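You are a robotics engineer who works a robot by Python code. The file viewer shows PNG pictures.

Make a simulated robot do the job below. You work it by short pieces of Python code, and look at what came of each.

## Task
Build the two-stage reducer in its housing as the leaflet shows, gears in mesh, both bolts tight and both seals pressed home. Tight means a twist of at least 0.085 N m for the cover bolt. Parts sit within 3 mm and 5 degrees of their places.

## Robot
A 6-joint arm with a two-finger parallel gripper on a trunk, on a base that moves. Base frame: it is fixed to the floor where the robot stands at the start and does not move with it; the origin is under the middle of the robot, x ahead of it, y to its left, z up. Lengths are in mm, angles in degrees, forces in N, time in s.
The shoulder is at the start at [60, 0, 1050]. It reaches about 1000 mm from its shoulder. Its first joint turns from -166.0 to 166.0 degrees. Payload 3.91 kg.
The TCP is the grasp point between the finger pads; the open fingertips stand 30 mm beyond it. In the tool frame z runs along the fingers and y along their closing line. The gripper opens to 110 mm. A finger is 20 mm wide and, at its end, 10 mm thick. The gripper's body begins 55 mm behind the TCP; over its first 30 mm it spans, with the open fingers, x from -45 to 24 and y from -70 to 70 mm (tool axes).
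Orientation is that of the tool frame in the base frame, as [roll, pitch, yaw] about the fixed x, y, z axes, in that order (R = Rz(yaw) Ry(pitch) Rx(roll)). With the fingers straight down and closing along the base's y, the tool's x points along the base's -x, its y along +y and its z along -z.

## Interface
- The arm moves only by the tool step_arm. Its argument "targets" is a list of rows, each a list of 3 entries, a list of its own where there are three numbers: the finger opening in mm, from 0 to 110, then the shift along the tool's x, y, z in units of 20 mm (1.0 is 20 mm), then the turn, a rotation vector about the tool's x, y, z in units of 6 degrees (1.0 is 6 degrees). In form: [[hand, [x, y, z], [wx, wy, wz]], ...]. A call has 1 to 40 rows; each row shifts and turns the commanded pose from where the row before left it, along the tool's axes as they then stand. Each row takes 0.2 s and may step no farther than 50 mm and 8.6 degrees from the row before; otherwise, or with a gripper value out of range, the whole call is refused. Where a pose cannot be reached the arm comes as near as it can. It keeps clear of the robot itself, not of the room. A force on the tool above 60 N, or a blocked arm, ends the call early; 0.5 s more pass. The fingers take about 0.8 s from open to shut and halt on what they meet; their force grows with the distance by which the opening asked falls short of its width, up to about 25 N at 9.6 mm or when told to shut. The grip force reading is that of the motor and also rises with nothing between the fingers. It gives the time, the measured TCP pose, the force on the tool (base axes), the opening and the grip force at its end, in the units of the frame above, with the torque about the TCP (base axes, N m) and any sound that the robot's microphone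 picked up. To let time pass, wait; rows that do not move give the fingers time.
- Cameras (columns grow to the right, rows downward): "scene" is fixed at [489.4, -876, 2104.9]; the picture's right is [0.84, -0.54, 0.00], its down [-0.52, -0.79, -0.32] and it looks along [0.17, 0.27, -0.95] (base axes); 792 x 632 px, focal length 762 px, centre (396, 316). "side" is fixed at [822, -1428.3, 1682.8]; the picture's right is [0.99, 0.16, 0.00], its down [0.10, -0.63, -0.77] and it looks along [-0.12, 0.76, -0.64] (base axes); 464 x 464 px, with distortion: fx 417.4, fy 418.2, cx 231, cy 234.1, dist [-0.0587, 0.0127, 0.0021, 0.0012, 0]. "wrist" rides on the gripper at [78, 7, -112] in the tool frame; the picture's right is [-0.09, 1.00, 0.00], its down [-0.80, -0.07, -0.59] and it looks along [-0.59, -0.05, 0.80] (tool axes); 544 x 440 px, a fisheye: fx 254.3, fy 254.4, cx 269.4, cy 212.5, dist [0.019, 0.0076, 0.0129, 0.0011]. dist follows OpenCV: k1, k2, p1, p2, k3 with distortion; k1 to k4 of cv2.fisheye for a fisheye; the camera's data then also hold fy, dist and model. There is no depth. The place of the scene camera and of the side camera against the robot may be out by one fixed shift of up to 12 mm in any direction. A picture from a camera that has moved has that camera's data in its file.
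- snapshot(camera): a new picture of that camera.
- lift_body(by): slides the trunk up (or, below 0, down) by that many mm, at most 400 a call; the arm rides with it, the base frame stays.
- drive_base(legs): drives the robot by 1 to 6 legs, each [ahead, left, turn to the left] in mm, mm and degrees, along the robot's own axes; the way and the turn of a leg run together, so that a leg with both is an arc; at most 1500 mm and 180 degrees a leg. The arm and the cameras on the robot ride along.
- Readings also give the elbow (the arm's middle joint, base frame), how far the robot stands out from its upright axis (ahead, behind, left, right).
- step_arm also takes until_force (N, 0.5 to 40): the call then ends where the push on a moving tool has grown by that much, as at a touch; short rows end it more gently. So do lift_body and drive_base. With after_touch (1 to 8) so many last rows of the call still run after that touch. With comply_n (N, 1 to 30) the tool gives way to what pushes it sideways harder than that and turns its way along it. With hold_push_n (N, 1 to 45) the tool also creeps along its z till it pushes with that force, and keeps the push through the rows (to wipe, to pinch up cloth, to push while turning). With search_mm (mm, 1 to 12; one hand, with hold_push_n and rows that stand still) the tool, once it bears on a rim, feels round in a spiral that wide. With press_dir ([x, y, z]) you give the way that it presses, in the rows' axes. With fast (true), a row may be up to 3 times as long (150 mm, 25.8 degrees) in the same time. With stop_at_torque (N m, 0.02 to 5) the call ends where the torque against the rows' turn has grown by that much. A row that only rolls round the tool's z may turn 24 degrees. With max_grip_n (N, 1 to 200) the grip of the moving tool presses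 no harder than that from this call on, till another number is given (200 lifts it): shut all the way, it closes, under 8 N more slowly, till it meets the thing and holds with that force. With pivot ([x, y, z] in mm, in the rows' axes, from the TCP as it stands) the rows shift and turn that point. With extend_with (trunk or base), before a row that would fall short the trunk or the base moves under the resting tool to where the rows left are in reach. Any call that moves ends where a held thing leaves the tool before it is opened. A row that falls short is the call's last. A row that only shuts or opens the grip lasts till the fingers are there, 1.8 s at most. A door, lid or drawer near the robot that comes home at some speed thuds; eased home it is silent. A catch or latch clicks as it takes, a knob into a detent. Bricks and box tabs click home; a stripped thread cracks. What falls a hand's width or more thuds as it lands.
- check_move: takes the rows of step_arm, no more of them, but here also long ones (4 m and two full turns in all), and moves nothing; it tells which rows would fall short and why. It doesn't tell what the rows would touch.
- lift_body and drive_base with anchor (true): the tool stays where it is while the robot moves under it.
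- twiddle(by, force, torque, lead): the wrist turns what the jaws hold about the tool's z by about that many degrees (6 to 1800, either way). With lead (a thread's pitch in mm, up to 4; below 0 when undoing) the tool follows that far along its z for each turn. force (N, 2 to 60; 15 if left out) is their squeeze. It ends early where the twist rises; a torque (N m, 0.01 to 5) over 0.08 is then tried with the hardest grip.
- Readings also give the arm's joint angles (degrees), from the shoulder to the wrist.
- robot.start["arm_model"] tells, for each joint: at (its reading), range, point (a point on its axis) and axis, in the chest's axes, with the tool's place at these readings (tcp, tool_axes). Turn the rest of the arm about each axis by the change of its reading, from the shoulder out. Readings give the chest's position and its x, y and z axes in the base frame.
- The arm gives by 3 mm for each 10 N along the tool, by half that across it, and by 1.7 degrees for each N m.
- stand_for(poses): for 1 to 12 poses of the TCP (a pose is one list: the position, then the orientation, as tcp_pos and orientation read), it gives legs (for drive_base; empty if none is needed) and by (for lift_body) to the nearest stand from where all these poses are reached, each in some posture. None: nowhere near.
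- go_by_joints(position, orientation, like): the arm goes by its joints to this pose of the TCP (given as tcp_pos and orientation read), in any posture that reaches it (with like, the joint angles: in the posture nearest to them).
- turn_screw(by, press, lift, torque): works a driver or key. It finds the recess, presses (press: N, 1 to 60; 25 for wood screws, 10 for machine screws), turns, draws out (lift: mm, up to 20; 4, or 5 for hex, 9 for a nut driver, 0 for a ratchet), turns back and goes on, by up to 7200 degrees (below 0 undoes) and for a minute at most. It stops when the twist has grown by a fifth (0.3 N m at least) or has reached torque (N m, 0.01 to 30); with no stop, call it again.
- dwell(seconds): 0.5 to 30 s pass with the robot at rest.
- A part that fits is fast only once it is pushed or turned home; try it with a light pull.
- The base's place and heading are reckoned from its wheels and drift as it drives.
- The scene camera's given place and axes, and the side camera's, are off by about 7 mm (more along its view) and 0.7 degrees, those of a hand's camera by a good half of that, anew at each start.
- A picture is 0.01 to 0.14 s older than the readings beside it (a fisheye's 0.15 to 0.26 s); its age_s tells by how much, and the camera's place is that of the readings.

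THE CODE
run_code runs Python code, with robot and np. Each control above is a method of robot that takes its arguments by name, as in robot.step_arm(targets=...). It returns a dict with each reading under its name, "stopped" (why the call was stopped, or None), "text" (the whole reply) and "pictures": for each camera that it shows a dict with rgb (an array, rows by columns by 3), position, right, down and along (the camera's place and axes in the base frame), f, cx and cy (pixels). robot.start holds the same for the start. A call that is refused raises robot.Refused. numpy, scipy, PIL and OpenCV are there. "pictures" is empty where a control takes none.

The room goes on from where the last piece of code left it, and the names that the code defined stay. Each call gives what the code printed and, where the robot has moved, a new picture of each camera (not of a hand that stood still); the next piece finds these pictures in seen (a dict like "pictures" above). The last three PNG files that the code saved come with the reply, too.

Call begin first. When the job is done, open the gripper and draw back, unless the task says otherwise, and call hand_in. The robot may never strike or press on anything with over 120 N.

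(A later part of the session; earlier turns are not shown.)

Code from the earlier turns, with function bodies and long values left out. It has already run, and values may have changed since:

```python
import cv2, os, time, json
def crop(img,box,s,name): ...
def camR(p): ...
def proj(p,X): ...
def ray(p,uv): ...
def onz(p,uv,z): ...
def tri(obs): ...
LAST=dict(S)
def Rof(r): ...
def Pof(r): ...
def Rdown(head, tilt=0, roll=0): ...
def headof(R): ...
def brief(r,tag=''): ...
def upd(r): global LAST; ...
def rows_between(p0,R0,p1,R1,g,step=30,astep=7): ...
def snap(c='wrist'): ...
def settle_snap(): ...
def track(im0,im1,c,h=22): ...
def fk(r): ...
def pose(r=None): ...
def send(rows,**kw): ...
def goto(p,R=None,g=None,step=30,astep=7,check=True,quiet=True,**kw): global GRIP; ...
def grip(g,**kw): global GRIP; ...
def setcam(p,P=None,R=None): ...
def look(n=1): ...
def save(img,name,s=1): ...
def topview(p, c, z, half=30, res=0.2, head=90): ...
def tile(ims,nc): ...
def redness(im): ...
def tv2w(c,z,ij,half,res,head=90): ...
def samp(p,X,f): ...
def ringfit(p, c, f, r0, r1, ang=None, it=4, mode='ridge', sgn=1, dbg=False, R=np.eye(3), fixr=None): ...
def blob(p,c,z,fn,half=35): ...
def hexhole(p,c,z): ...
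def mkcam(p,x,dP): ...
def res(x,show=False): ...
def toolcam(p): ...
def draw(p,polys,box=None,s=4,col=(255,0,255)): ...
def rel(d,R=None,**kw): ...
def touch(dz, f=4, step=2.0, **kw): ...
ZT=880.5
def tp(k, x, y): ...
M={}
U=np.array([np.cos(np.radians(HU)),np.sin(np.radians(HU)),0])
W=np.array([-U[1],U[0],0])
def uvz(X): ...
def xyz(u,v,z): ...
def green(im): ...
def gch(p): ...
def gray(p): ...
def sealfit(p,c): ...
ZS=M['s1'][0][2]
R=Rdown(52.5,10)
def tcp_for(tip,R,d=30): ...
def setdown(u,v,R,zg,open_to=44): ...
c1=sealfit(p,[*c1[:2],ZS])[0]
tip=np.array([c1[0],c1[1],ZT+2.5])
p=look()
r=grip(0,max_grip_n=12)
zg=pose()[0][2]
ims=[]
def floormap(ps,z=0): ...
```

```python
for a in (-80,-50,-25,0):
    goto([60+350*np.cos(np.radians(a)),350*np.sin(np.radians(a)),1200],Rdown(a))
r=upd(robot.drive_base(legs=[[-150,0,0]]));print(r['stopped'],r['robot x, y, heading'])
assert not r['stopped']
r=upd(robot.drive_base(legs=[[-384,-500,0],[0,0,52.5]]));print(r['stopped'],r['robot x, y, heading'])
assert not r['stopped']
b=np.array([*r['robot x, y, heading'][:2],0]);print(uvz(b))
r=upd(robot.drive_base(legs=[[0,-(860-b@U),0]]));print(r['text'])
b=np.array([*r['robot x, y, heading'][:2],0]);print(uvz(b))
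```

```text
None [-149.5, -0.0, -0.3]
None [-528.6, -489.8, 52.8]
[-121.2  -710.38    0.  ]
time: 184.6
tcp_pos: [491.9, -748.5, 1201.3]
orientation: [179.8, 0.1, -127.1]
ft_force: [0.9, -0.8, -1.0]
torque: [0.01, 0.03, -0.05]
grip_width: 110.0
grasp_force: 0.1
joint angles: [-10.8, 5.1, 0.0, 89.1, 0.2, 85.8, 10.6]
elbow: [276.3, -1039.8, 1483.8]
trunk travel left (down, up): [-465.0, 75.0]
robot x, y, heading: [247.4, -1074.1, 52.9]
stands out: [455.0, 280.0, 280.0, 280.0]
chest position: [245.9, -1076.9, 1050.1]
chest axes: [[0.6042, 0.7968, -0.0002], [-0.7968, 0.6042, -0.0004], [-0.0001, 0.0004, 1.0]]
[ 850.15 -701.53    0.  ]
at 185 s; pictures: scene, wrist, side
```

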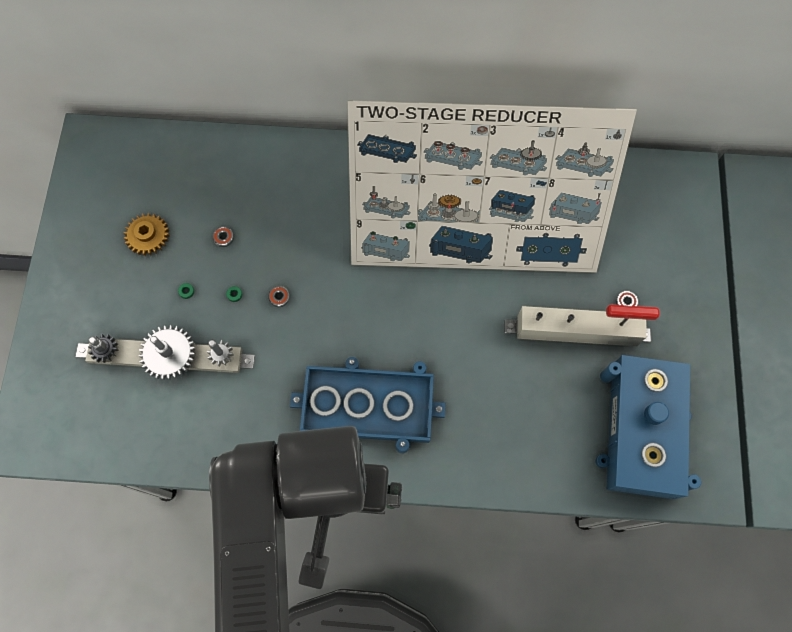

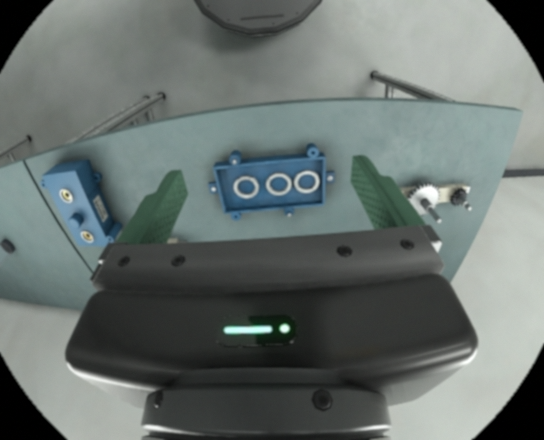

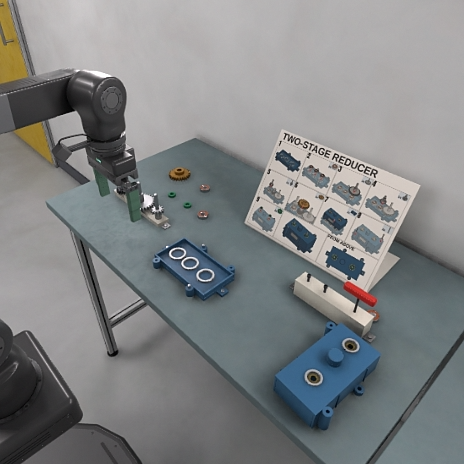

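```python
p=look()
print(uvz(onz(p,[(521,108),(400,97.5),(272,102),(150,122),(25,159)],ZT)))
print(uvz(onz(p,[(307,181),(279,184),(246,188)],896)))
ev=uvz(onz(p,[(272,102)],ZT))[1];bv=np.array([*LAST['robot x, y, heading'][:2],0])@W
print(ev,bv)
d=(ev-bv)-290;print(d)
assert 60<d<160
r=upd(robot.drive_base(legs=[[d,0,0]]));print(r['text'])
```

```text
[[ 269.73 -292.9   880.5 ]
 [ 605.85 -285.78  880.5 ]
 [ 838.73 -279.71  880.5 ]
 [1063.79 -273.8   880.5 ]
 [1445.55 -263.06  880.5 ]]
[[ 783.22 -128.16  896.  ]
 [ 837.05 -125.68  896.  ]
 [ 900.98 -122.31  896.  ]]
-279.70670735437517 -701.594121412959
131.88741405858383
time: 186.7
tcp_pos: [570.8, -645.0, 1200.1]
orientation: [179.9, 0.0, -126.9]
ft_force: [0.5, 0.8, 0.2]
torque: [-0.01, 0.02, -0.04]
grip_width: 110.0
grasp_force: 0.0
joint angles: [-10.8, 5.1, 0.0, 89.0, 0.2, 85.8, 10.6]
elbow: [355.2, -935.9, 1484.8]
trunk travel left (down, up): [-465.0, 75.0]
robot x, y, heading: [322.1, -973.8, 52.9]
stands out: [456.0, 280.0, 280.0, 280.0]
chest position: [323.6, -973.3, 1048.3]
chest axes: [[0.6033, 0.7975, -0.0005], [-0.7975, 0.6033, -0.0001], [0.0002, 0.0004, 1.0]]
at 187 s; pictures: scene, wrist, side
```

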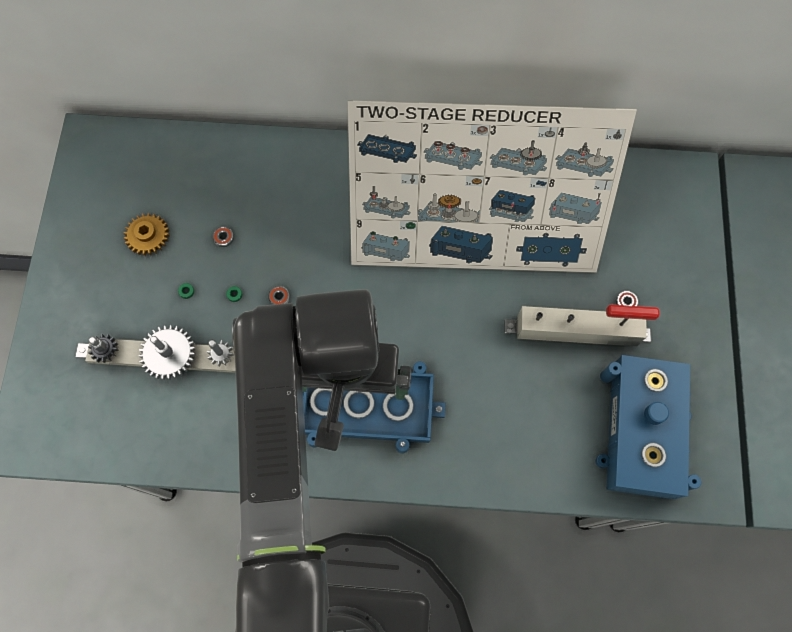

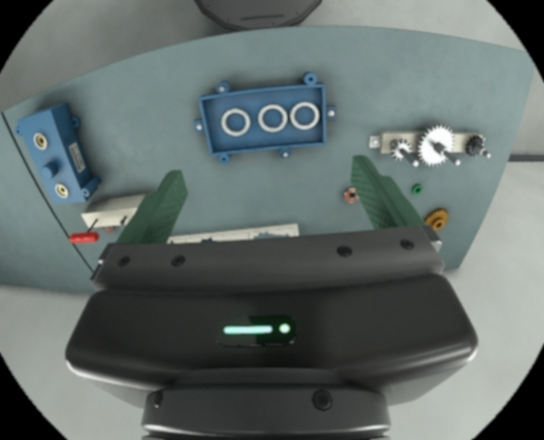

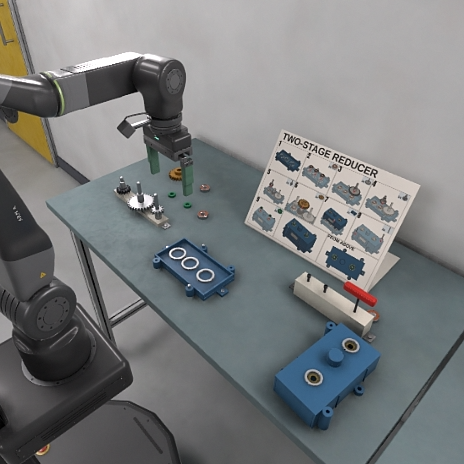

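```python
HU=-36.0;U=np.array([np.cos(np.radians(HU)),np.sin(np.radians(HU)),0]);W=np.array([-U[1],U[0],0]);H0=HU+90
p=look()
print(uvz(onz(p,[(305,116),(272.5,118),(236,122)],894)))
print('leaf bottom',uvz(onz(p,[(298,224),(172,237)],ZT)))
print('base',uvz(np.array([*LAST['robot x, y, heading'][:2],0])))
print('b2',uvz(onz(p,[(351,195)],888)),'cover',uvz(onz(p,[(40,141),(62,191)],935)),'key',uvz(onz(p,[(84,238)],985)))
```

```text
[[ 779.97 -146.27  894.  ]
 [ 834.67 -147.58  894.  ]
 [ 896.54 -147.93  894.  ]]
leaf bottom [[ 801.39   96.19  880.5 ]
 [1101.38  104.37  880.5 ]]
base [ 832.93 -598.27    0.  ]
b2 [688.54  26.1  888.  ] cover [[1288.34 -207.63  935.  ]
 [1295.55  -90.03  935.  ]] key [1249.98    3.18  985.  ]
at 187 s; pictures: scene, wrist, side
```

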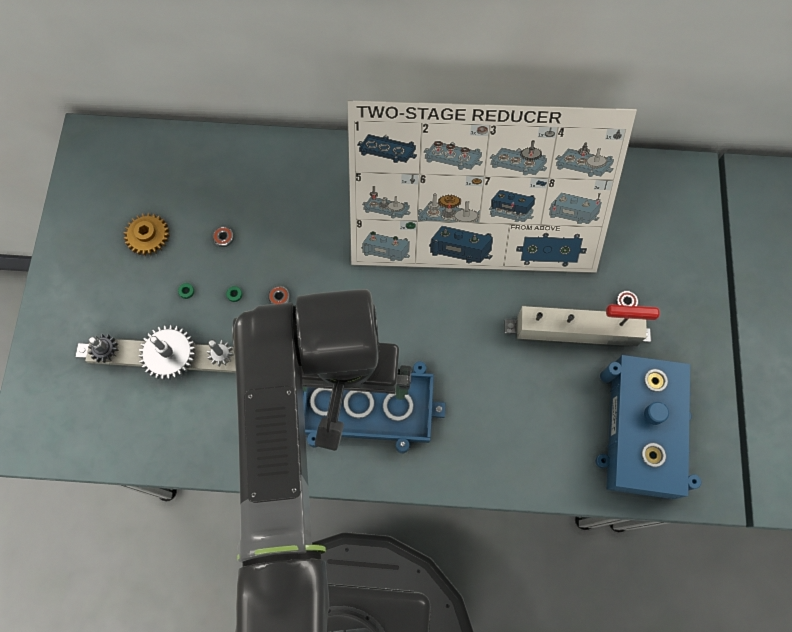

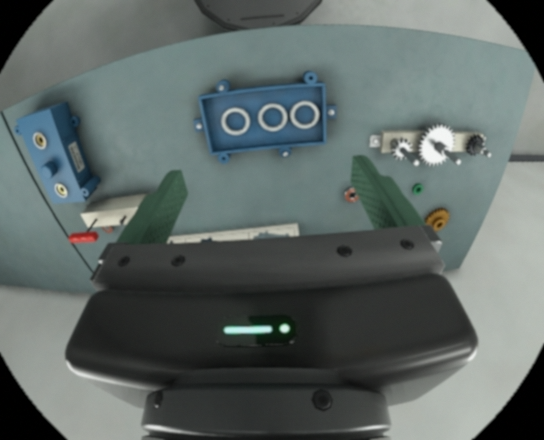

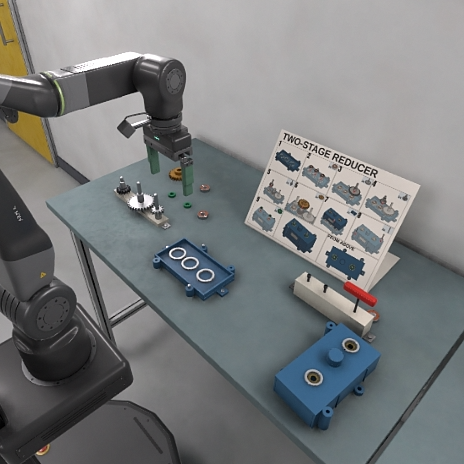

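```python
LB=xyz(800,98,ZT);LUP=xyz(0,0.5,0.866);LN=xyz(0,-0.866,0.5)
R=Rdown(H0,48)
LV=[]
goto(xyz(880,-60,1160),Rdown(H0,20))
for du,dh in ((100,215),(210,215),(320,215),(320,130),(150,130)):
    tip=LB+du*U+dh*LUP+72*LN
    goto(tcp_for(tip,R),R);LV.append(look(3))
goto(xyz(880,-40,1120),Rdown(H0,20))
def leafview(p,u0,u1,h0,h1,res=0.2):
    uu,hh=np.meshgrid(np.arange(u0,u1,res),np.arange(h1,h0,-res));X=LB+uu[...,None]*U+hh[...,None]*LUP
    uv=proj(p,X.reshape(-1,3)).reshape(*uu.shape,2).astype(np.float32);return cv2.remap(p['rgb'],uv[...,0],uv[...,1],cv2.INTER_CUBIC)
save(leafview(LV[0],-20,240,70,280),'a.png');save(leafview(LV[2],190,440,70,280),'b.png');save(np.hstack([leafview(LV[4],-10,220,-10,170,.25),leafview(LV[3],220,440,-10,170,.25)]),'c.png')
```

```text
at 202 s; pictures: scene, wrist, side, a.png, b.png, c.png
```

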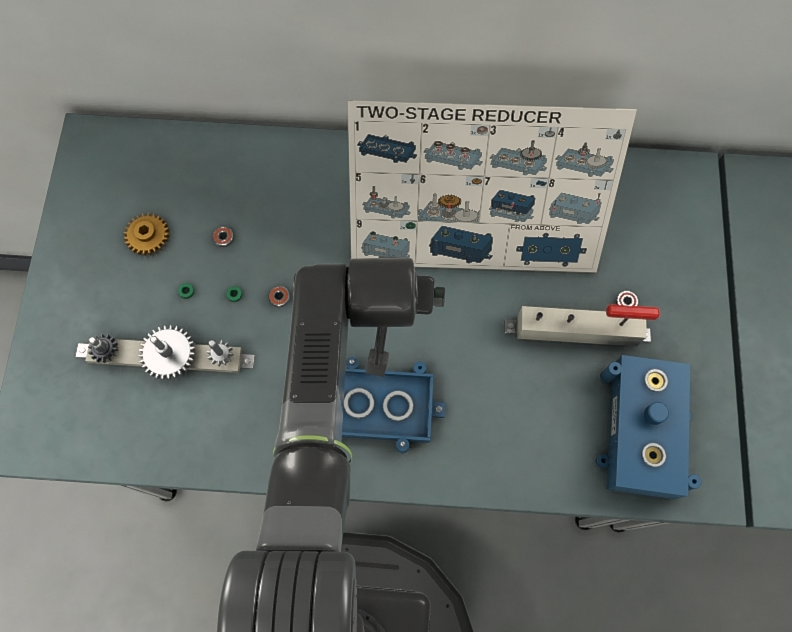

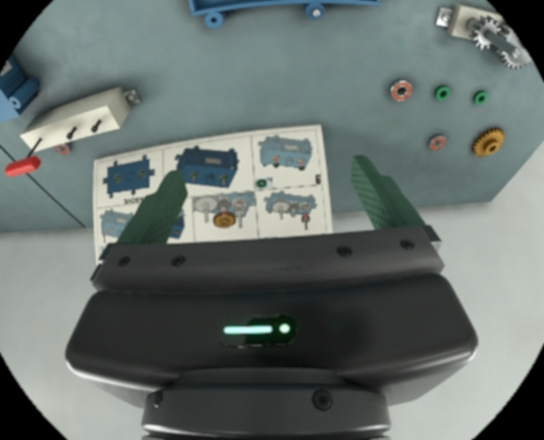

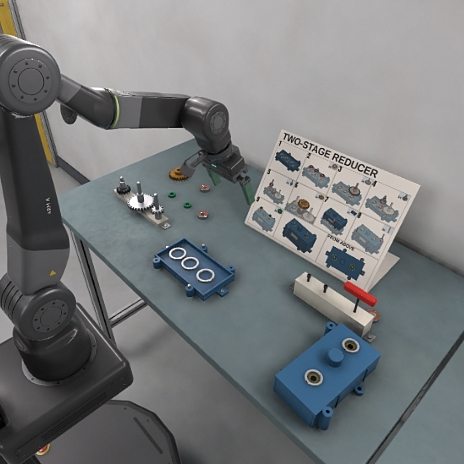

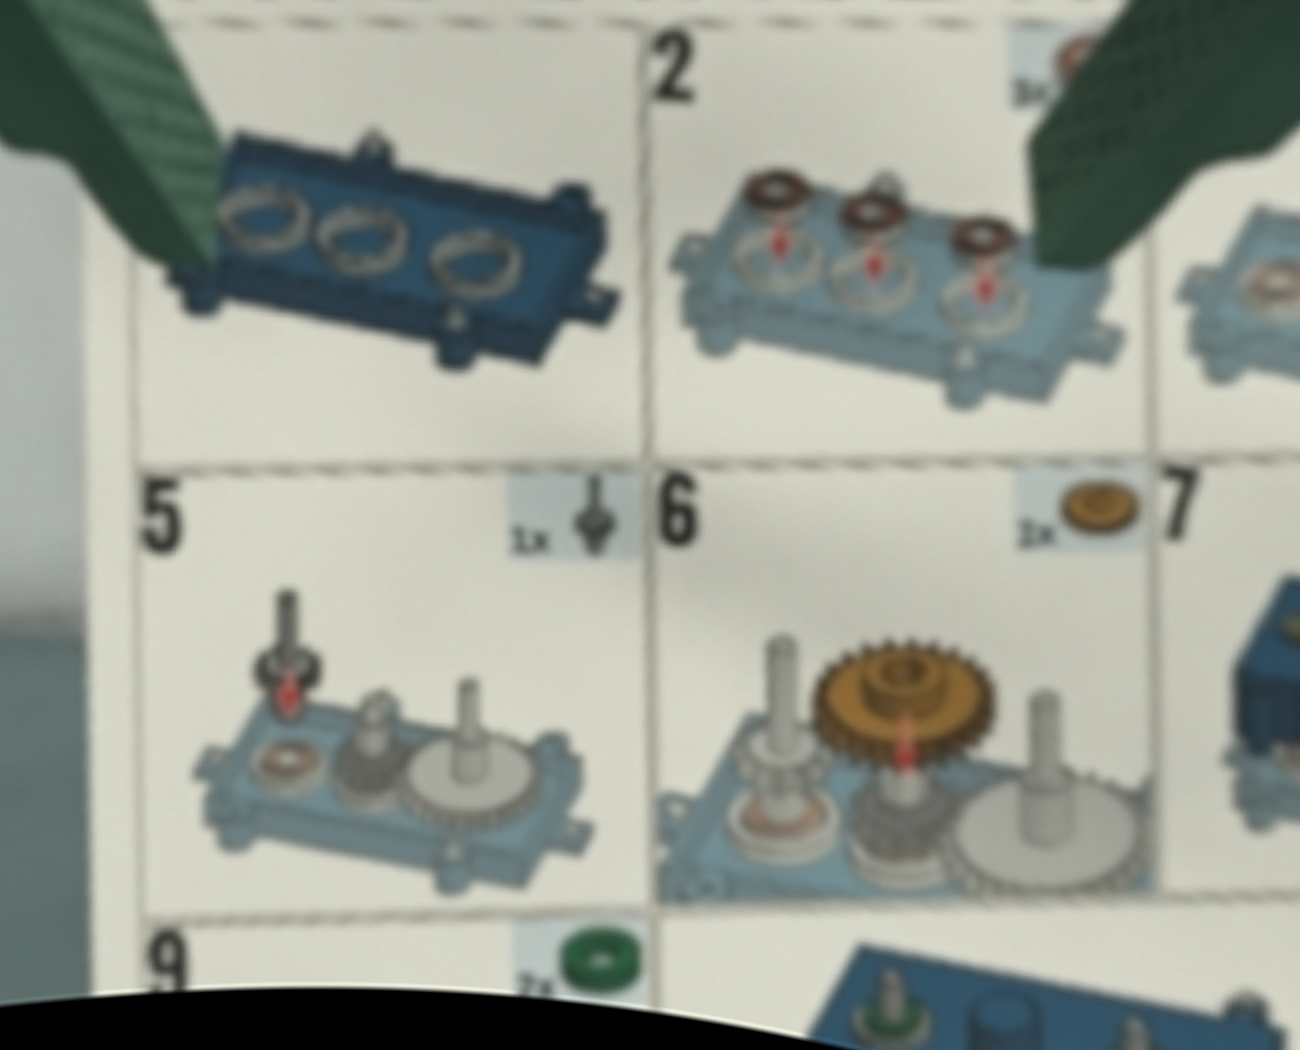

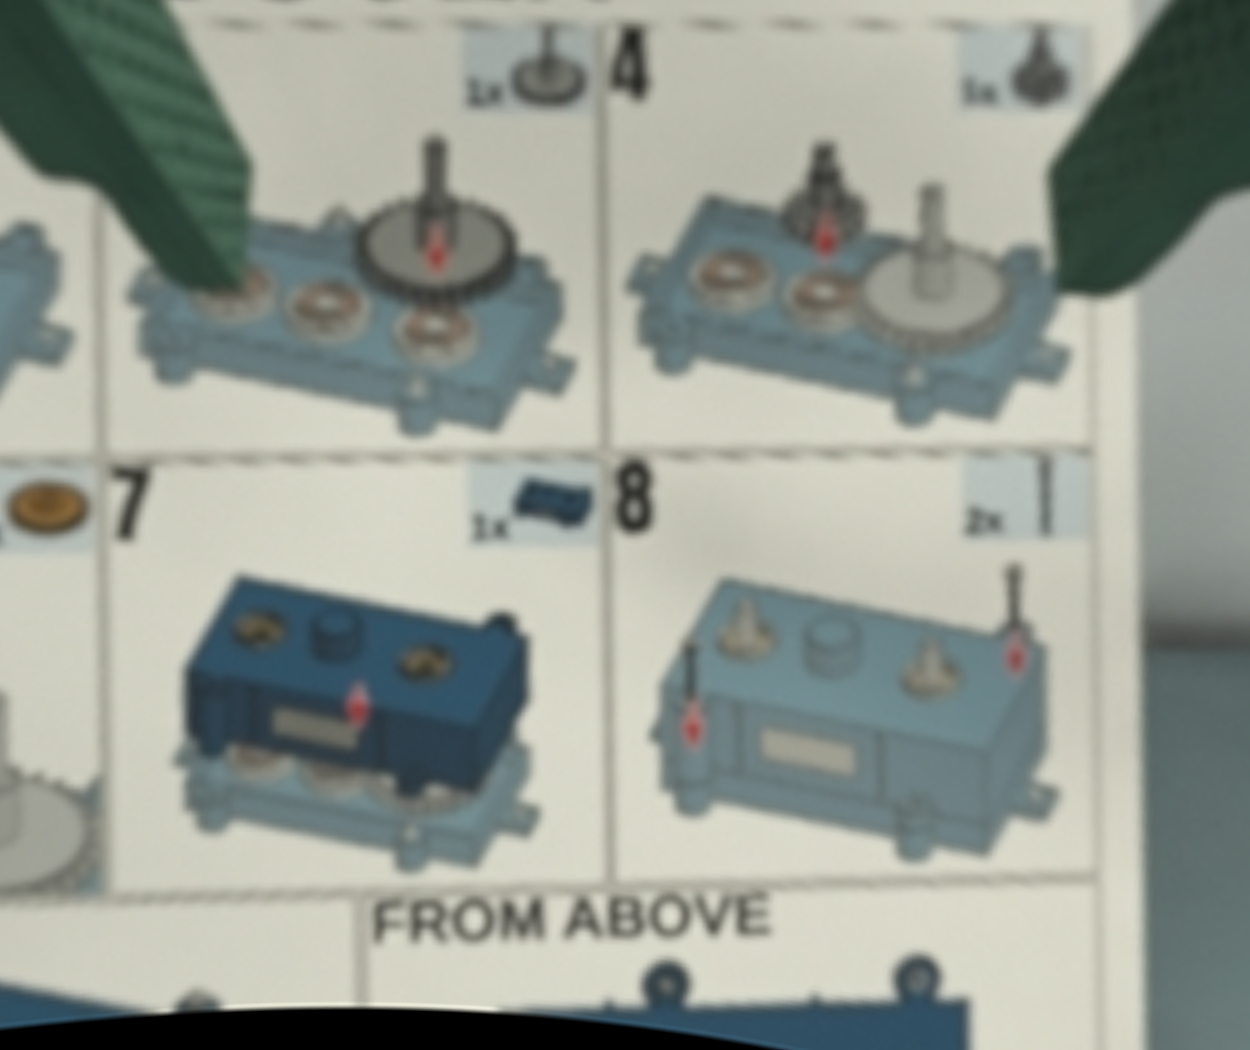

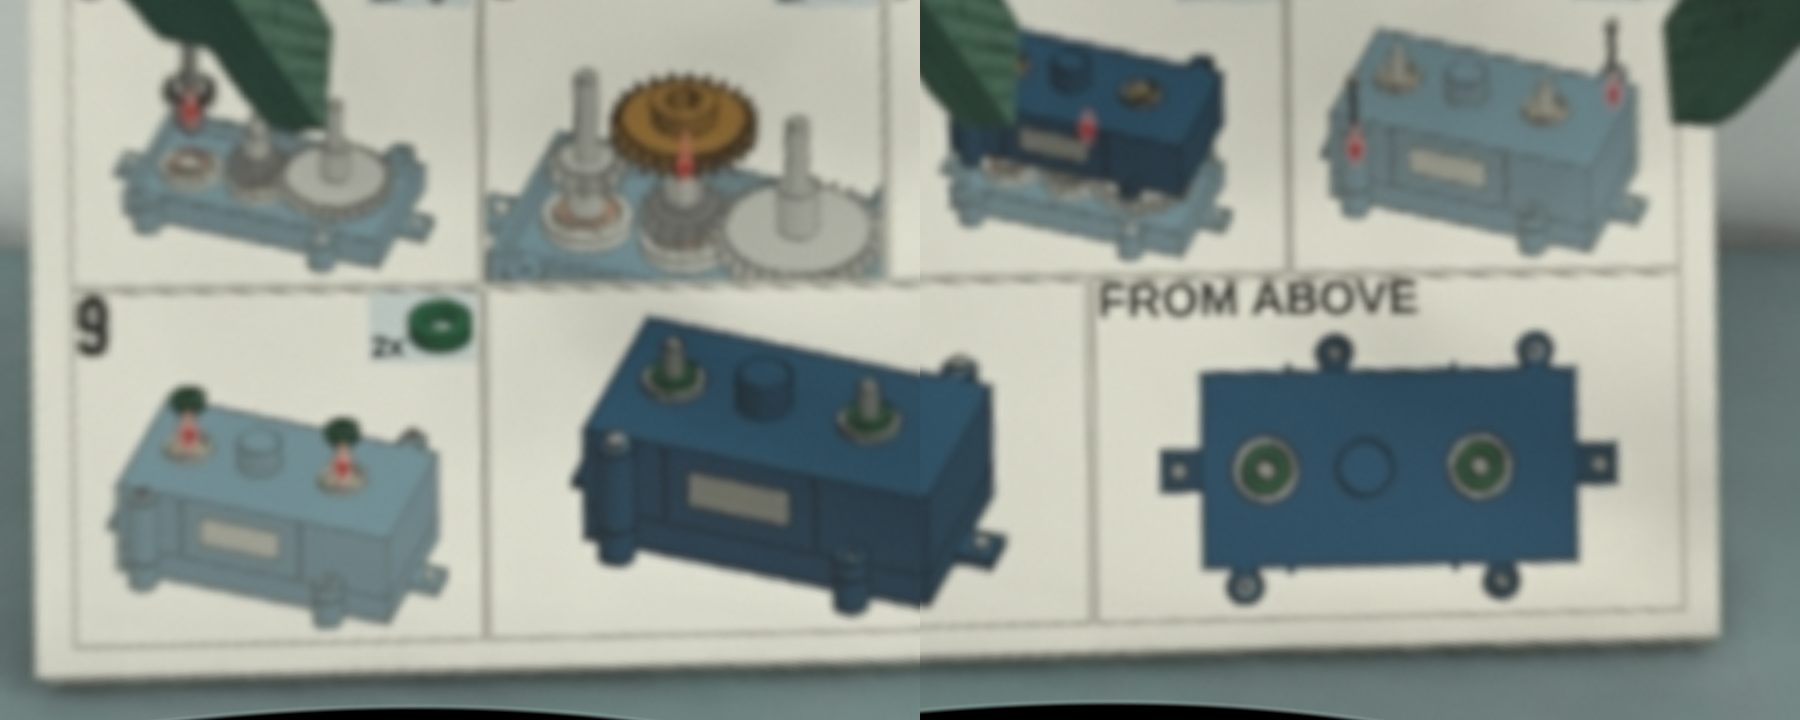

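```python
HV=[]
for u,v,z,h,t in ((836,-110,990,H0,0),(790,-130,965,H0,0),(890,-130,965,H0,0),(870,-147,975,H0-90,0),(836,-175,975,H0-170,0),(800,-147,975,H0+90,0),(836,-140,985,H0,30)):
    if len(HV)==5: goto(xyz(836,-147,985),Rdown(H0-45))
    goto(xyz(u,v,z),Rdown(h,t));HV.append(look(2))
goto(xyz(836,-130,1000),Rdown(H0))
save(tile([q['rgb'][20:270,60:480] for q in HV[1:]],2),'a.png',2)
def whiteness(p): return p['rgb'][...,0].astype(np.float32)
SE=[]
for c in (xyz(780,-146.5,894),xyz(834.5,-147.5,894),xyz(896.5,-148,894)):
    ob=[]
    for q in HV:
        if proj(q,c)[0][1]>200: continue
        c2,rad,e=ringfit(q,c,whiteness(q),13,27);ob.append((q,proj(q,c2)[0]));print(uvz(c2),round(rad,2),round(e,2))
    t=tri(ob);print('->',uvz(t[0]),t[1]);SE.append(t[0])
```

```text
Traceback (most recent call last):
  File "code24", line 5, in <module>
    goto(xyz(u,v,z),Rdown(h,t));HV.append(look(2))
    ~~~~^^^^^^^^^^^^^^^^^^^^^^^
  File "code8", line 19, in goto
    if 'every row is in reach' not in c: raise RuntimeError(c)
                                         ^^^^^^^^^^^^^^^^^^^^^
RuntimeError: would fall short: row 12 (row 12: joint 6 at its end (1 is at the shoulder); short by 5.0 mm and 7.0 degrees; no clear posture reaches the last pose from here; it does with the base 71.0 mm ahead and 71.0 to the left; it does with the tool turned by [7.0, 13.0, 0.0] degrees about the base axes; with extend_with the robot looks for a place from which the rows are in reach)
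at 210 s; pictures: scene, wrist, side
```

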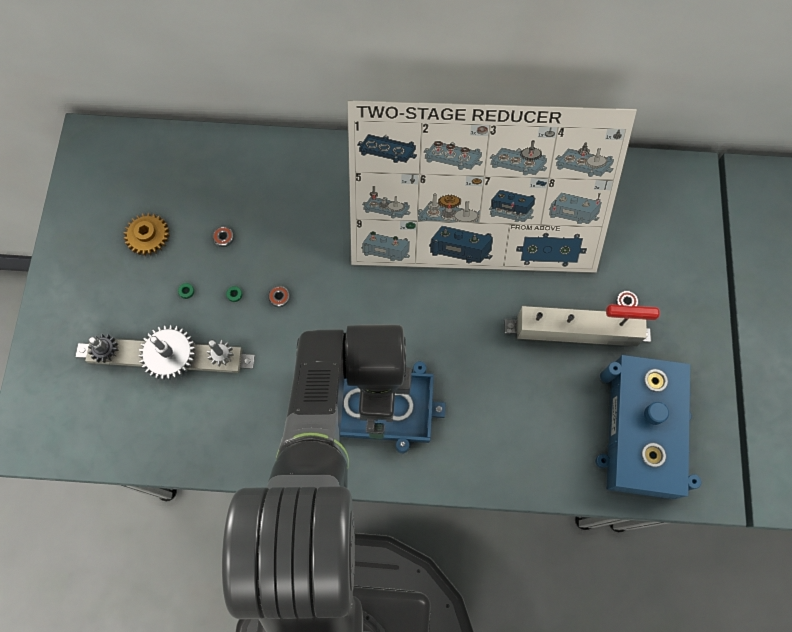

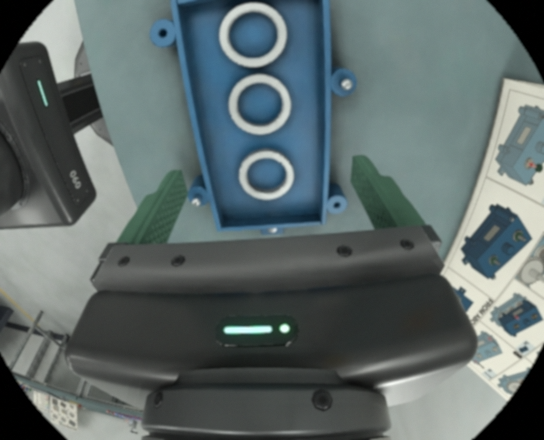

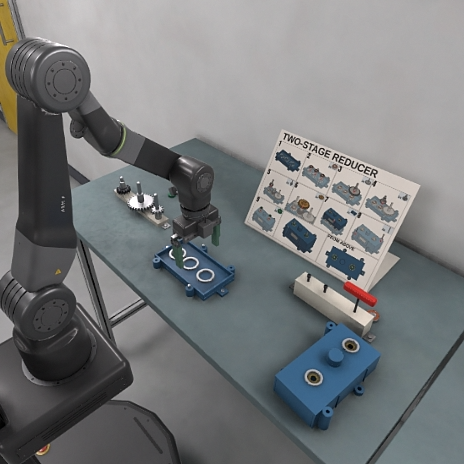

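```python
for u,v,z,h,t in ((836,-170,975,H0-145,0),(836,-147,985,H0-30,0),(800,-147,975,H0+90,0),(836,-140,985,H0,30)):
    goto(xyz(u,v,z),Rdown(h,t));HV.append(look(2))
goto(xyz(836,-130,1000),Rdown(H0))
save(tile([q['rgb'][20:270,60:480] for q in (HV[1],HV[2],HV[4],HV[7])],2),'a.png',2.2)
def whiteness(p): return p['rgb'][...,0].astype(np.float32)
SE=[]
for c in (xyz(780,-146.5,894),xyz(834.5,-147.5,894),xyz(896.5,-148,894)):
    ob=[]
    for q in HV:
        if not 35<proj(q,c)[0][1]<200: continue
        c2,rad,e=ringfit(q,c,whiteness(q),13,27)
        if e<.2: ob.append((q,proj(q,c2)[0]))
    t=tri(ob);print('->',uvz(t[0]),len(ob),np.std(t[1]));SE.append(t[0])
    for q,_ in ob[:4]:
        a=ringfit(q,t[0],whiteness(q),14,21,mode='edge',sgn=1);b=ringfit(q,t[0],whiteness(q),20,27,mode='edge',sgn=-1);print('  in',uvz(a[0]),round(a[1],2),'out',uvz(b[0]),round(b[1],2))
```

```text
Traceback (most recent call last):
  File "code25", line 4, in <module>
    goto(xyz(836,-130,1000),Rdown(H0))
    ~~~~^^^^^^^^^^^^^^^^^^^^^^^^^^^^^^
  File "code8", line 19, in goto
    if 'every row is in reach' not in c: raise RuntimeError(c)
                                         ^^^^^^^^^^^^^^^^^^^^^
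RuntimeError: would fall short: row 1 (row 1: the arm can't take that pose from this posture; short by 4.0 mm and 6.0 degrees; another posture of the arm reaches the last pose; with extend_with the robot looks for a place from which the rows are in reach)
at 225 s; pictures: scene, wrist, side
```

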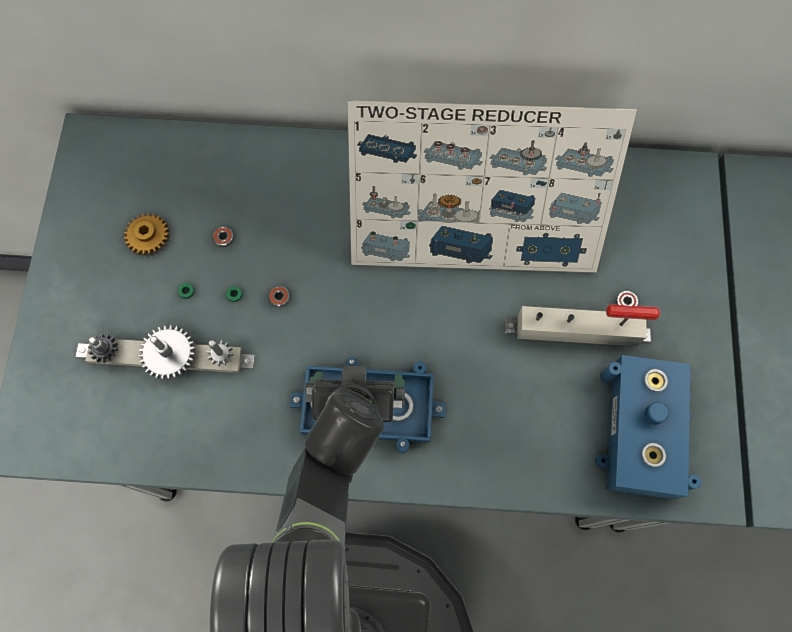

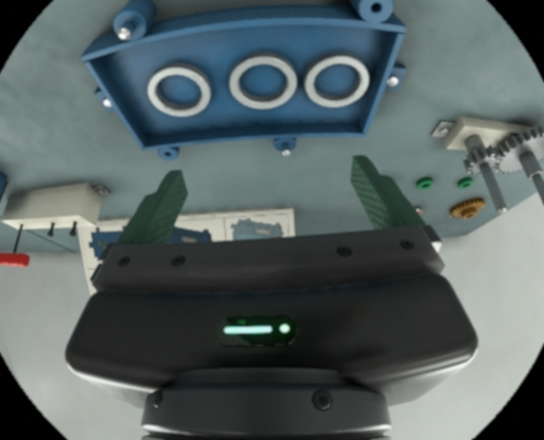

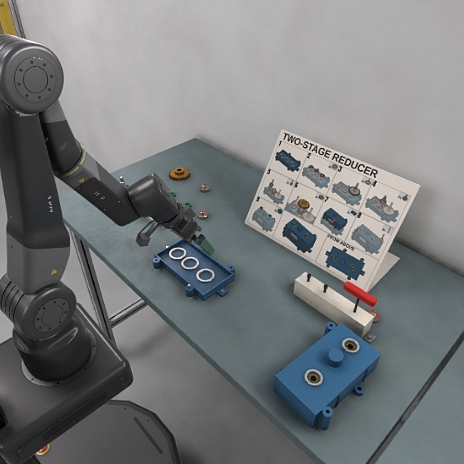

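```python
print(LAST['joint angles'],uvz(pose()[0]))
p0,R0=pose()
for tgt,R in ((p0+[0,0,60],R0),(xyz(800,-147,1000),Rdown(H0+90)),(xyz(800,-147,1000),Rdown(H0+20,20))):
    print(robot.check_move(targets=rows_between(p0,R0,tgt,R,110,10,3))['text'])
```

```text
[-7.5, 20.6, 0.0, 128.3, -57.0, 3.2, 60.7] [ 835.74 -139.91  985.23]
every row is in reach
every row is in reach
every row is in reach
at 225 s; pictures: scene, wrist, side
```

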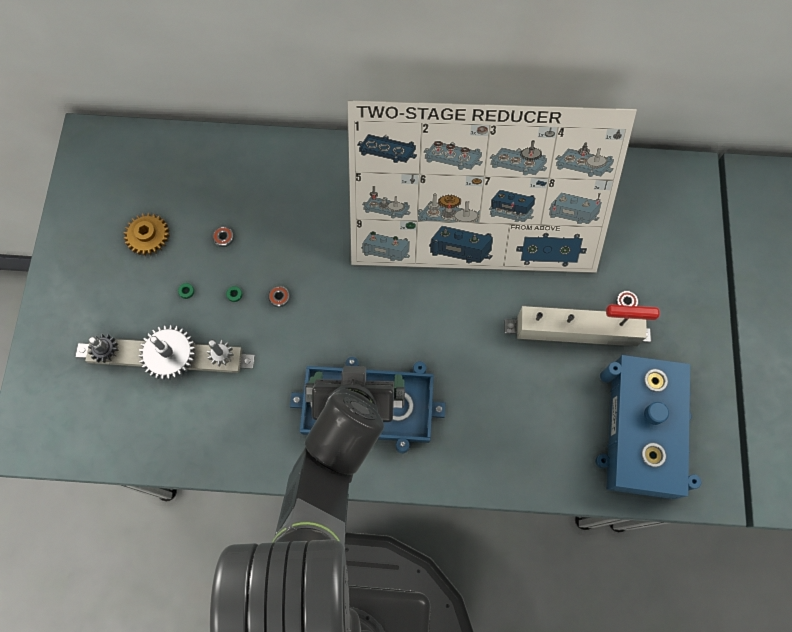

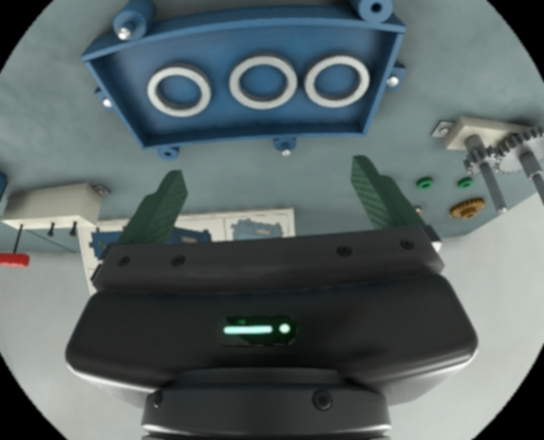

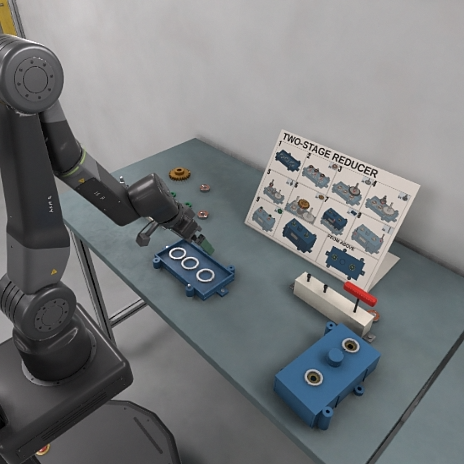

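```python
rel([0,0,60],step=6);print(LAST['joint angles'])
goto(xyz(836,-130,1020),Rdown(H0),astep=3);print(LAST['joint angles'])
save(tile([q['rgb'][20:270,60:480] for q in (HV[1],HV[2],HV[4],HV[7])],2),'a.png',2.2)
def whiteness(p): return p['rgb'][...,0].astype(np.float32)
SE=[]
for c in (xyz(780,-146.5,894),xyz(834.5,-147.5,894),xyz(896.5,-148,894)):
    ob=[]
    for q in HV:
        if not 35<proj(q,c)[0][1]<200: continue
        c2,rad,e=ringfit(q,c,whiteness(q),13,27)
        if e<.2: ob.append((q,proj(q,c2)[0]))
    t=tri(ob);print('->',uvz(t[0]),len(ob),np.std(t[1]));SE.append(t[0])
    for q,_ in ob[:4]:
        a=ringfit(q,t[0],whiteness(q),14,21,mode='edge',sgn=1);b=ringfit(q,t[0],whiteness(q),20,27,mode='edge',sgn=-1);print('  in',uvz(a[0]),round(a[1],2),'out',uvz(b[0]),round(b[1],2))
```

```text
[-12.9, 11.3, 0.0, 118.9, -14.9, 21.4, 22.3]
[-10.0, 23.7, 0.0, 99.1, 0.3, 57.2, 8.5]
-> [ 781.45 -148.79  897.78] 7 0.3136356914300021
  in [ 781.24 -148.92  897.78] 17.44 out [ 781.12 -148.49  897.78] 23.68
  in [ 780.83 -148.99  897.78] 17.35 out [ 781.17 -148.75  897.78] 23.84
  in [ 781.53 -148.72  897.78] 17.99 out [ 781.44 -148.56  897.78] 23.77
  in [ 782.07 -148.72  897.78] 17.26 out [ 782.02 -149.02  897.78] 23.71
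-> [ 835.05 -148.96  897.41] 8 0.2709214600211655
  in [ 834.61 -148.99  897.41] 17.37 out [ 834.83 -148.78  897.41] 23.72
  in [ 834.57 -149.19  897.41] 17.41 out [ 834.71 -148.74  897.41] 23.8
  in [ 835.4  -149.18  897.41] 17.5 out [ 835.32 -148.74  897.41] 23.8
  in [ 834.93 -148.83  897.41] 17.21 out [ 835.16 -148.89  897.41] 23.86
-> [ 897.55 -149.24  897.47] 7 0.24743582965269673
  in [ 896.99 -149.28  897.47] 17.43 out [ 897.25 -149.06  897.47] 23.73
  in [ 896.93 -149.4   897.47] 17.49 out [ 897.22 -149.14  897.47] 23.76
  in [ 897.83 -149.41  897.47] 17.31 out [ 897.99 -149.14  897.47] 23.85
  in [ 897.36 -149.03  897.47] 17.3 out [ 897.72 -149.28  897.47] 23.9
at 230 s; pictures: scene, wrist, side, a.png
```

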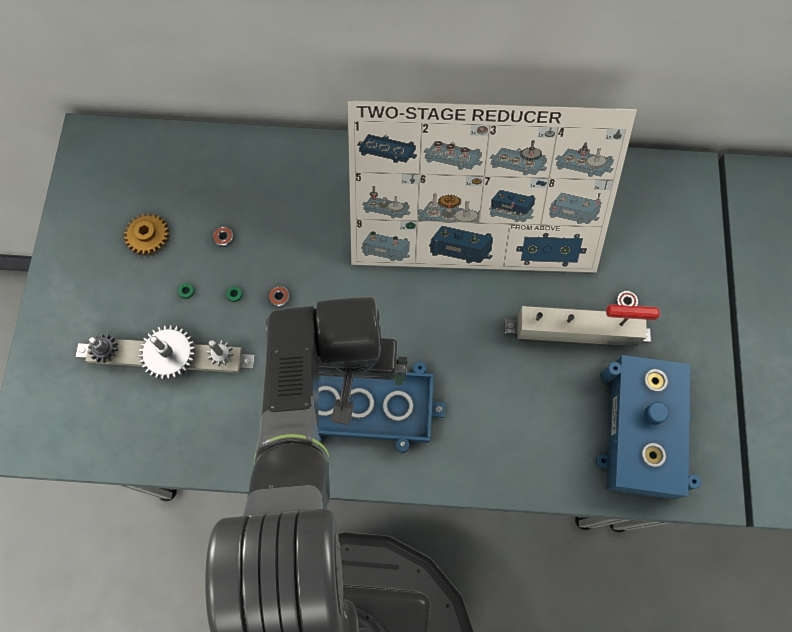

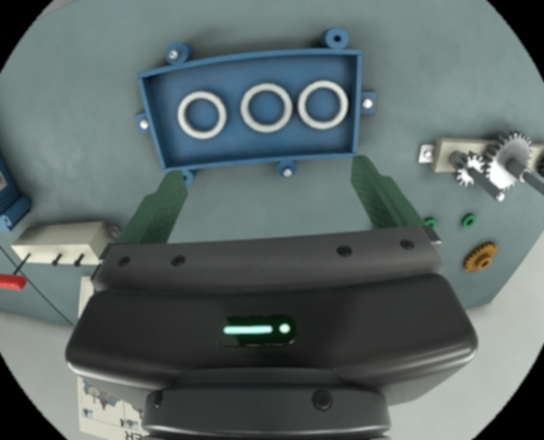

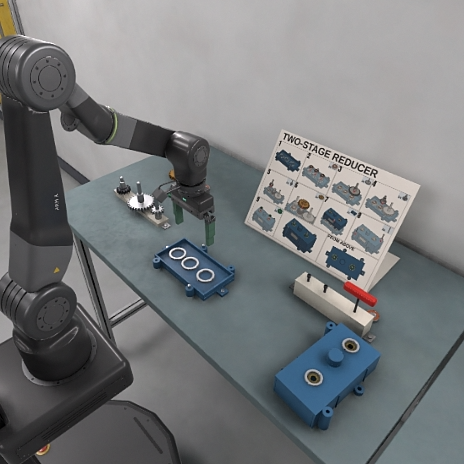

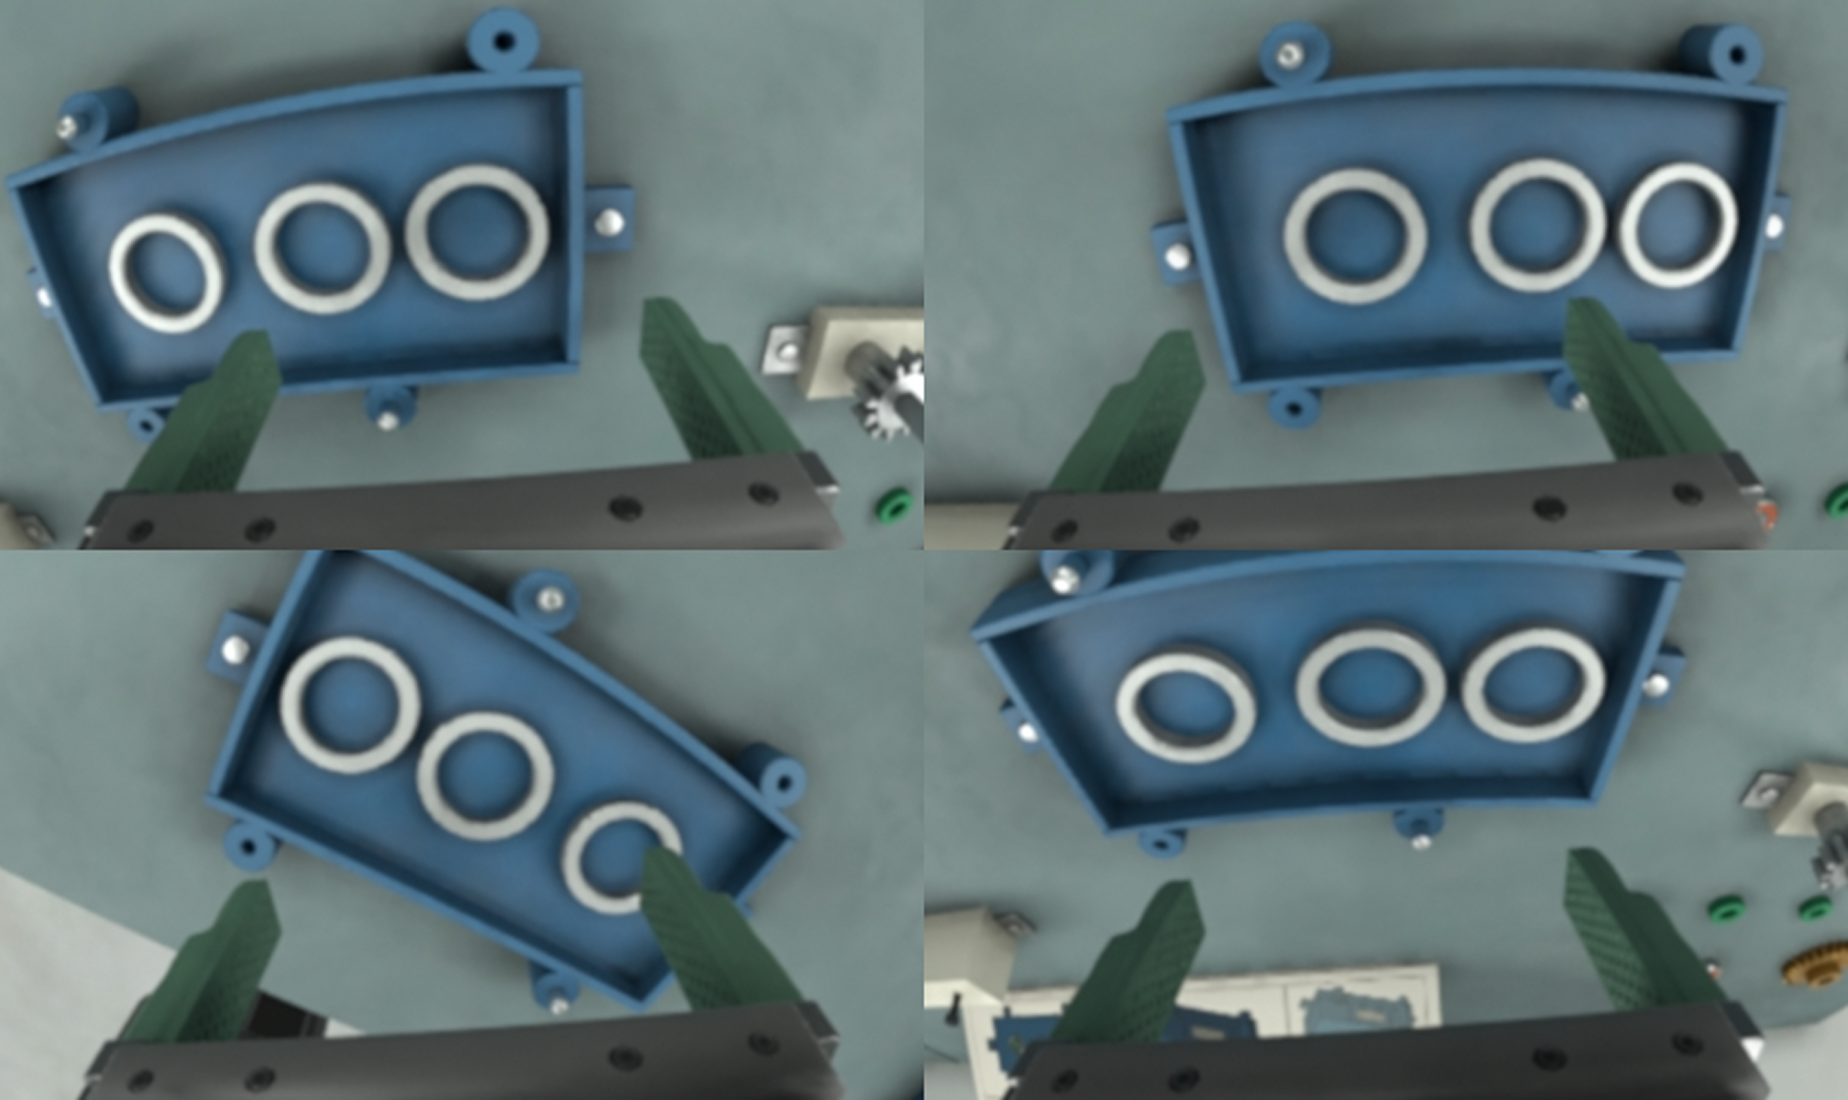

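```python
def tipz(): p,R=pose();return (p+30*R[:,2])[2]
def probe(u,v,zexp,R,f=3,up=8,depth=16):
    goto(xyz(u,v,zexp+30+up),R,step=12);r=touch(depth,f,1.0);z=tipz();ft=r['ft_force']
    rel([0,0,35],step=12);return round(z,2),bool(r['stopped']),ft
RA=Rdown(H0-90)
goto(xyz(836,-149,990),RA,g=0,max_grip_n=12)
print('floor',probe(835,-149,891,RA,up=10,depth=18))
print('rim',probe(835,-149-21,897.5,RA))
goto(xyz(835,-30,975),RA)
print('bench',probe(835,-30,880,RA))
def tpx(i,k,x,y): return HV[i],((x+.5)/2.2-.5-420*(k%2)+60,(y+.5)/2.2-.5-250*(k//2)+20)
for n,ob in {'boltFL':[tpx(1,0,504,41),tpx(2,1,1737,54),tpx(4,2,784,783)],'boltBR':[tpx(1,0,146,426),tpx(2,1,1294,409),tpx(4,2,248,847),tpx(7,3,1161,845)],
 'dowF':[tpx(1,0,66,128),tpx(2,1,1290,55),tpx(4,2,551,600),tpx(7,3,1065,580)],'dowB':[tpx(1,0,388,421),tpx(4,2,559,1005),tpx(7,3,1421,842)],
 'cFL':[tpx(1,0,582,72),tpx(2,1,1786,91),tpx(4,2,800,836)],'cBR':[tpx(1,0,98,410),tpx(2,1,1234,393),tpx(4,2,205,800),tpx(7,3,1107,835)],'cFR':[tpx(1,0,6,182),tpx(2,1,1168,110),tpx(7,3,972,633)]}.items():
    M[n]=tri(ob)[0];print(n,uvz(M[n]),np.std(tri(ob)[1]))
```

```text
floor (np.float64(890.3), True, [0.3, -0.7, -0.5])
rim (np.float64(897.49), True, [1.0, 1.0, 1.5])
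bench (np.float64(879.66), True, [-0.1, 0.4, -1.0])
boltFL [ 817.06 -171.52 1037.13] 156.16837512405925
boltBR [ 849.83 -165.85 1005.13] 65.65569282248113
dowF [ 862.36 -185.71  974.87] 59.67016502197727
dowB [ 825.37 -156.19  992.66] 35.438851875056876
cFL [ 814.34 -170.58 1041.4 ] 163.36562946008223
cBR [ 849.41 -172.19 1015.8 ] 78.21427299412812
cFR [ 949.91 -201.21  903.18] 0.6361778227997438
at 250 s; pictures: scene, wrist, side
```

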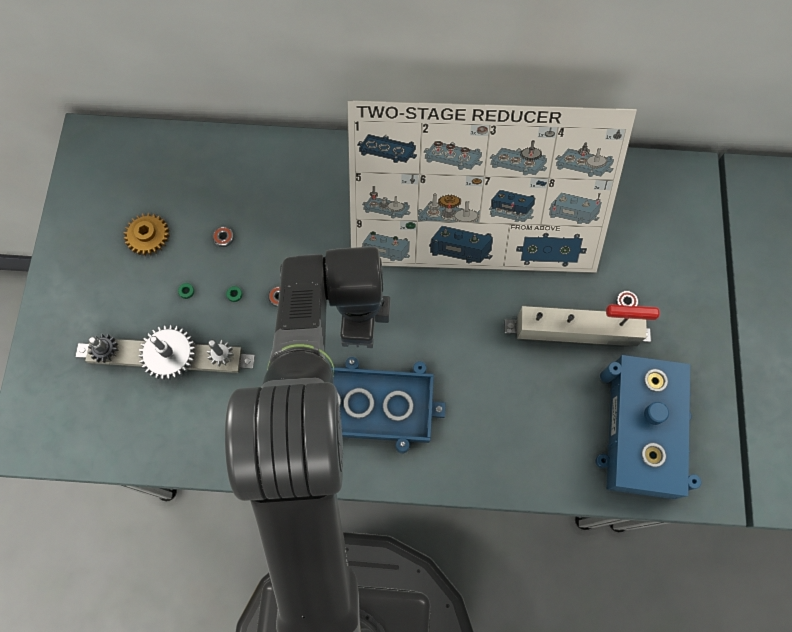

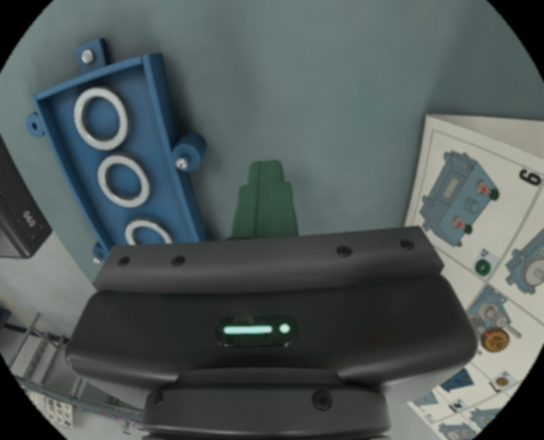

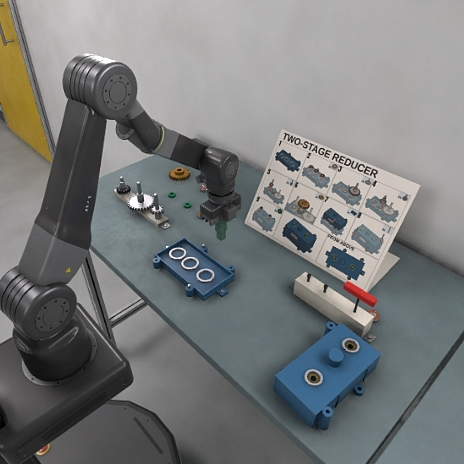

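```python
ZT=879.8
for n,ob in {'boltFL':[tpx(1,0,504,41),tpx(2,1,1737,54),tpx(4,2,248,847)],'boltBR':[tpx(1,0,146,426),tpx(2,1,1294,409),tpx(4,2,784,783),tpx(7,3,1161,845)],
 'dowF':[tpx(1,0,66,128),tpx(2,1,1290,55),tpx(4,2,559,1005),tpx(7,3,1065,580)],'dowB':[tpx(1,0,388,421),tpx(4,2,551,600),tpx(7,3,1421,842)],
 'cFL':[tpx(1,0,582,72),tpx(2,1,1786,91),tpx(4,2,205,800)],'cBR':[tpx(1,0,98,410),tpx(2,1,1234,393),tpx(4,2,800,836),tpx(7,3,1107,835)]}.items():
    M[n]=tri(ob)[0];print(n,uvz(M[n]),np.std(tri(ob)[1]))
def tcpt(p,X): return p['R'].T@(np.array(X)-p['P'])
def brgfit(p,c,z=None):
    c=np.array(c,float)
    if z is not None: c[2]=z
    return ringfit(p,c,redness(p['rgb']),6,17)
def findbrg(p,c,z):
    c1,a=blob(p,c,z,lambda im:redness(im)>25);return brgfit(p,c1)
goto(xyz(760,0,975),Rdown(H0),g=56)
goto(xyz(689,26,960),Rdown(H0))
p=look(2);b=findbrg(p,xyz(689,26,0),ZT+10);print(uvz(b[0]),b[1:],'z from radius',p['position'][2]-(p['position'][2]-b[0][2])*12.48/b[1])
save(topview(p,b[0],b[0][2],25,0.07,H0),'a.png')
```

```text
boltFL [ 769.35 -211.27  903.93] 0.3464101615137755
boltBR [928.52 -86.93 904.04] 0.3314268395890713
dowF [ 908.09 -211.42  913.01] 0.34798527267687634
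dowB [819.37 -86.67 913.56] 0.3590109871423003
cFL [ 747.06 -201.26  902.85] 0.5899623340142619
cBR [949.97 -97.84 904.47] 0.7053367989832942
[685.59  26.38 889.8 ] (np.float64(12.473536429307202), 0.034974894232323805) z from radius 889.7037439450579
at 254 s; pictures: scene, wrist, side, a.png
```

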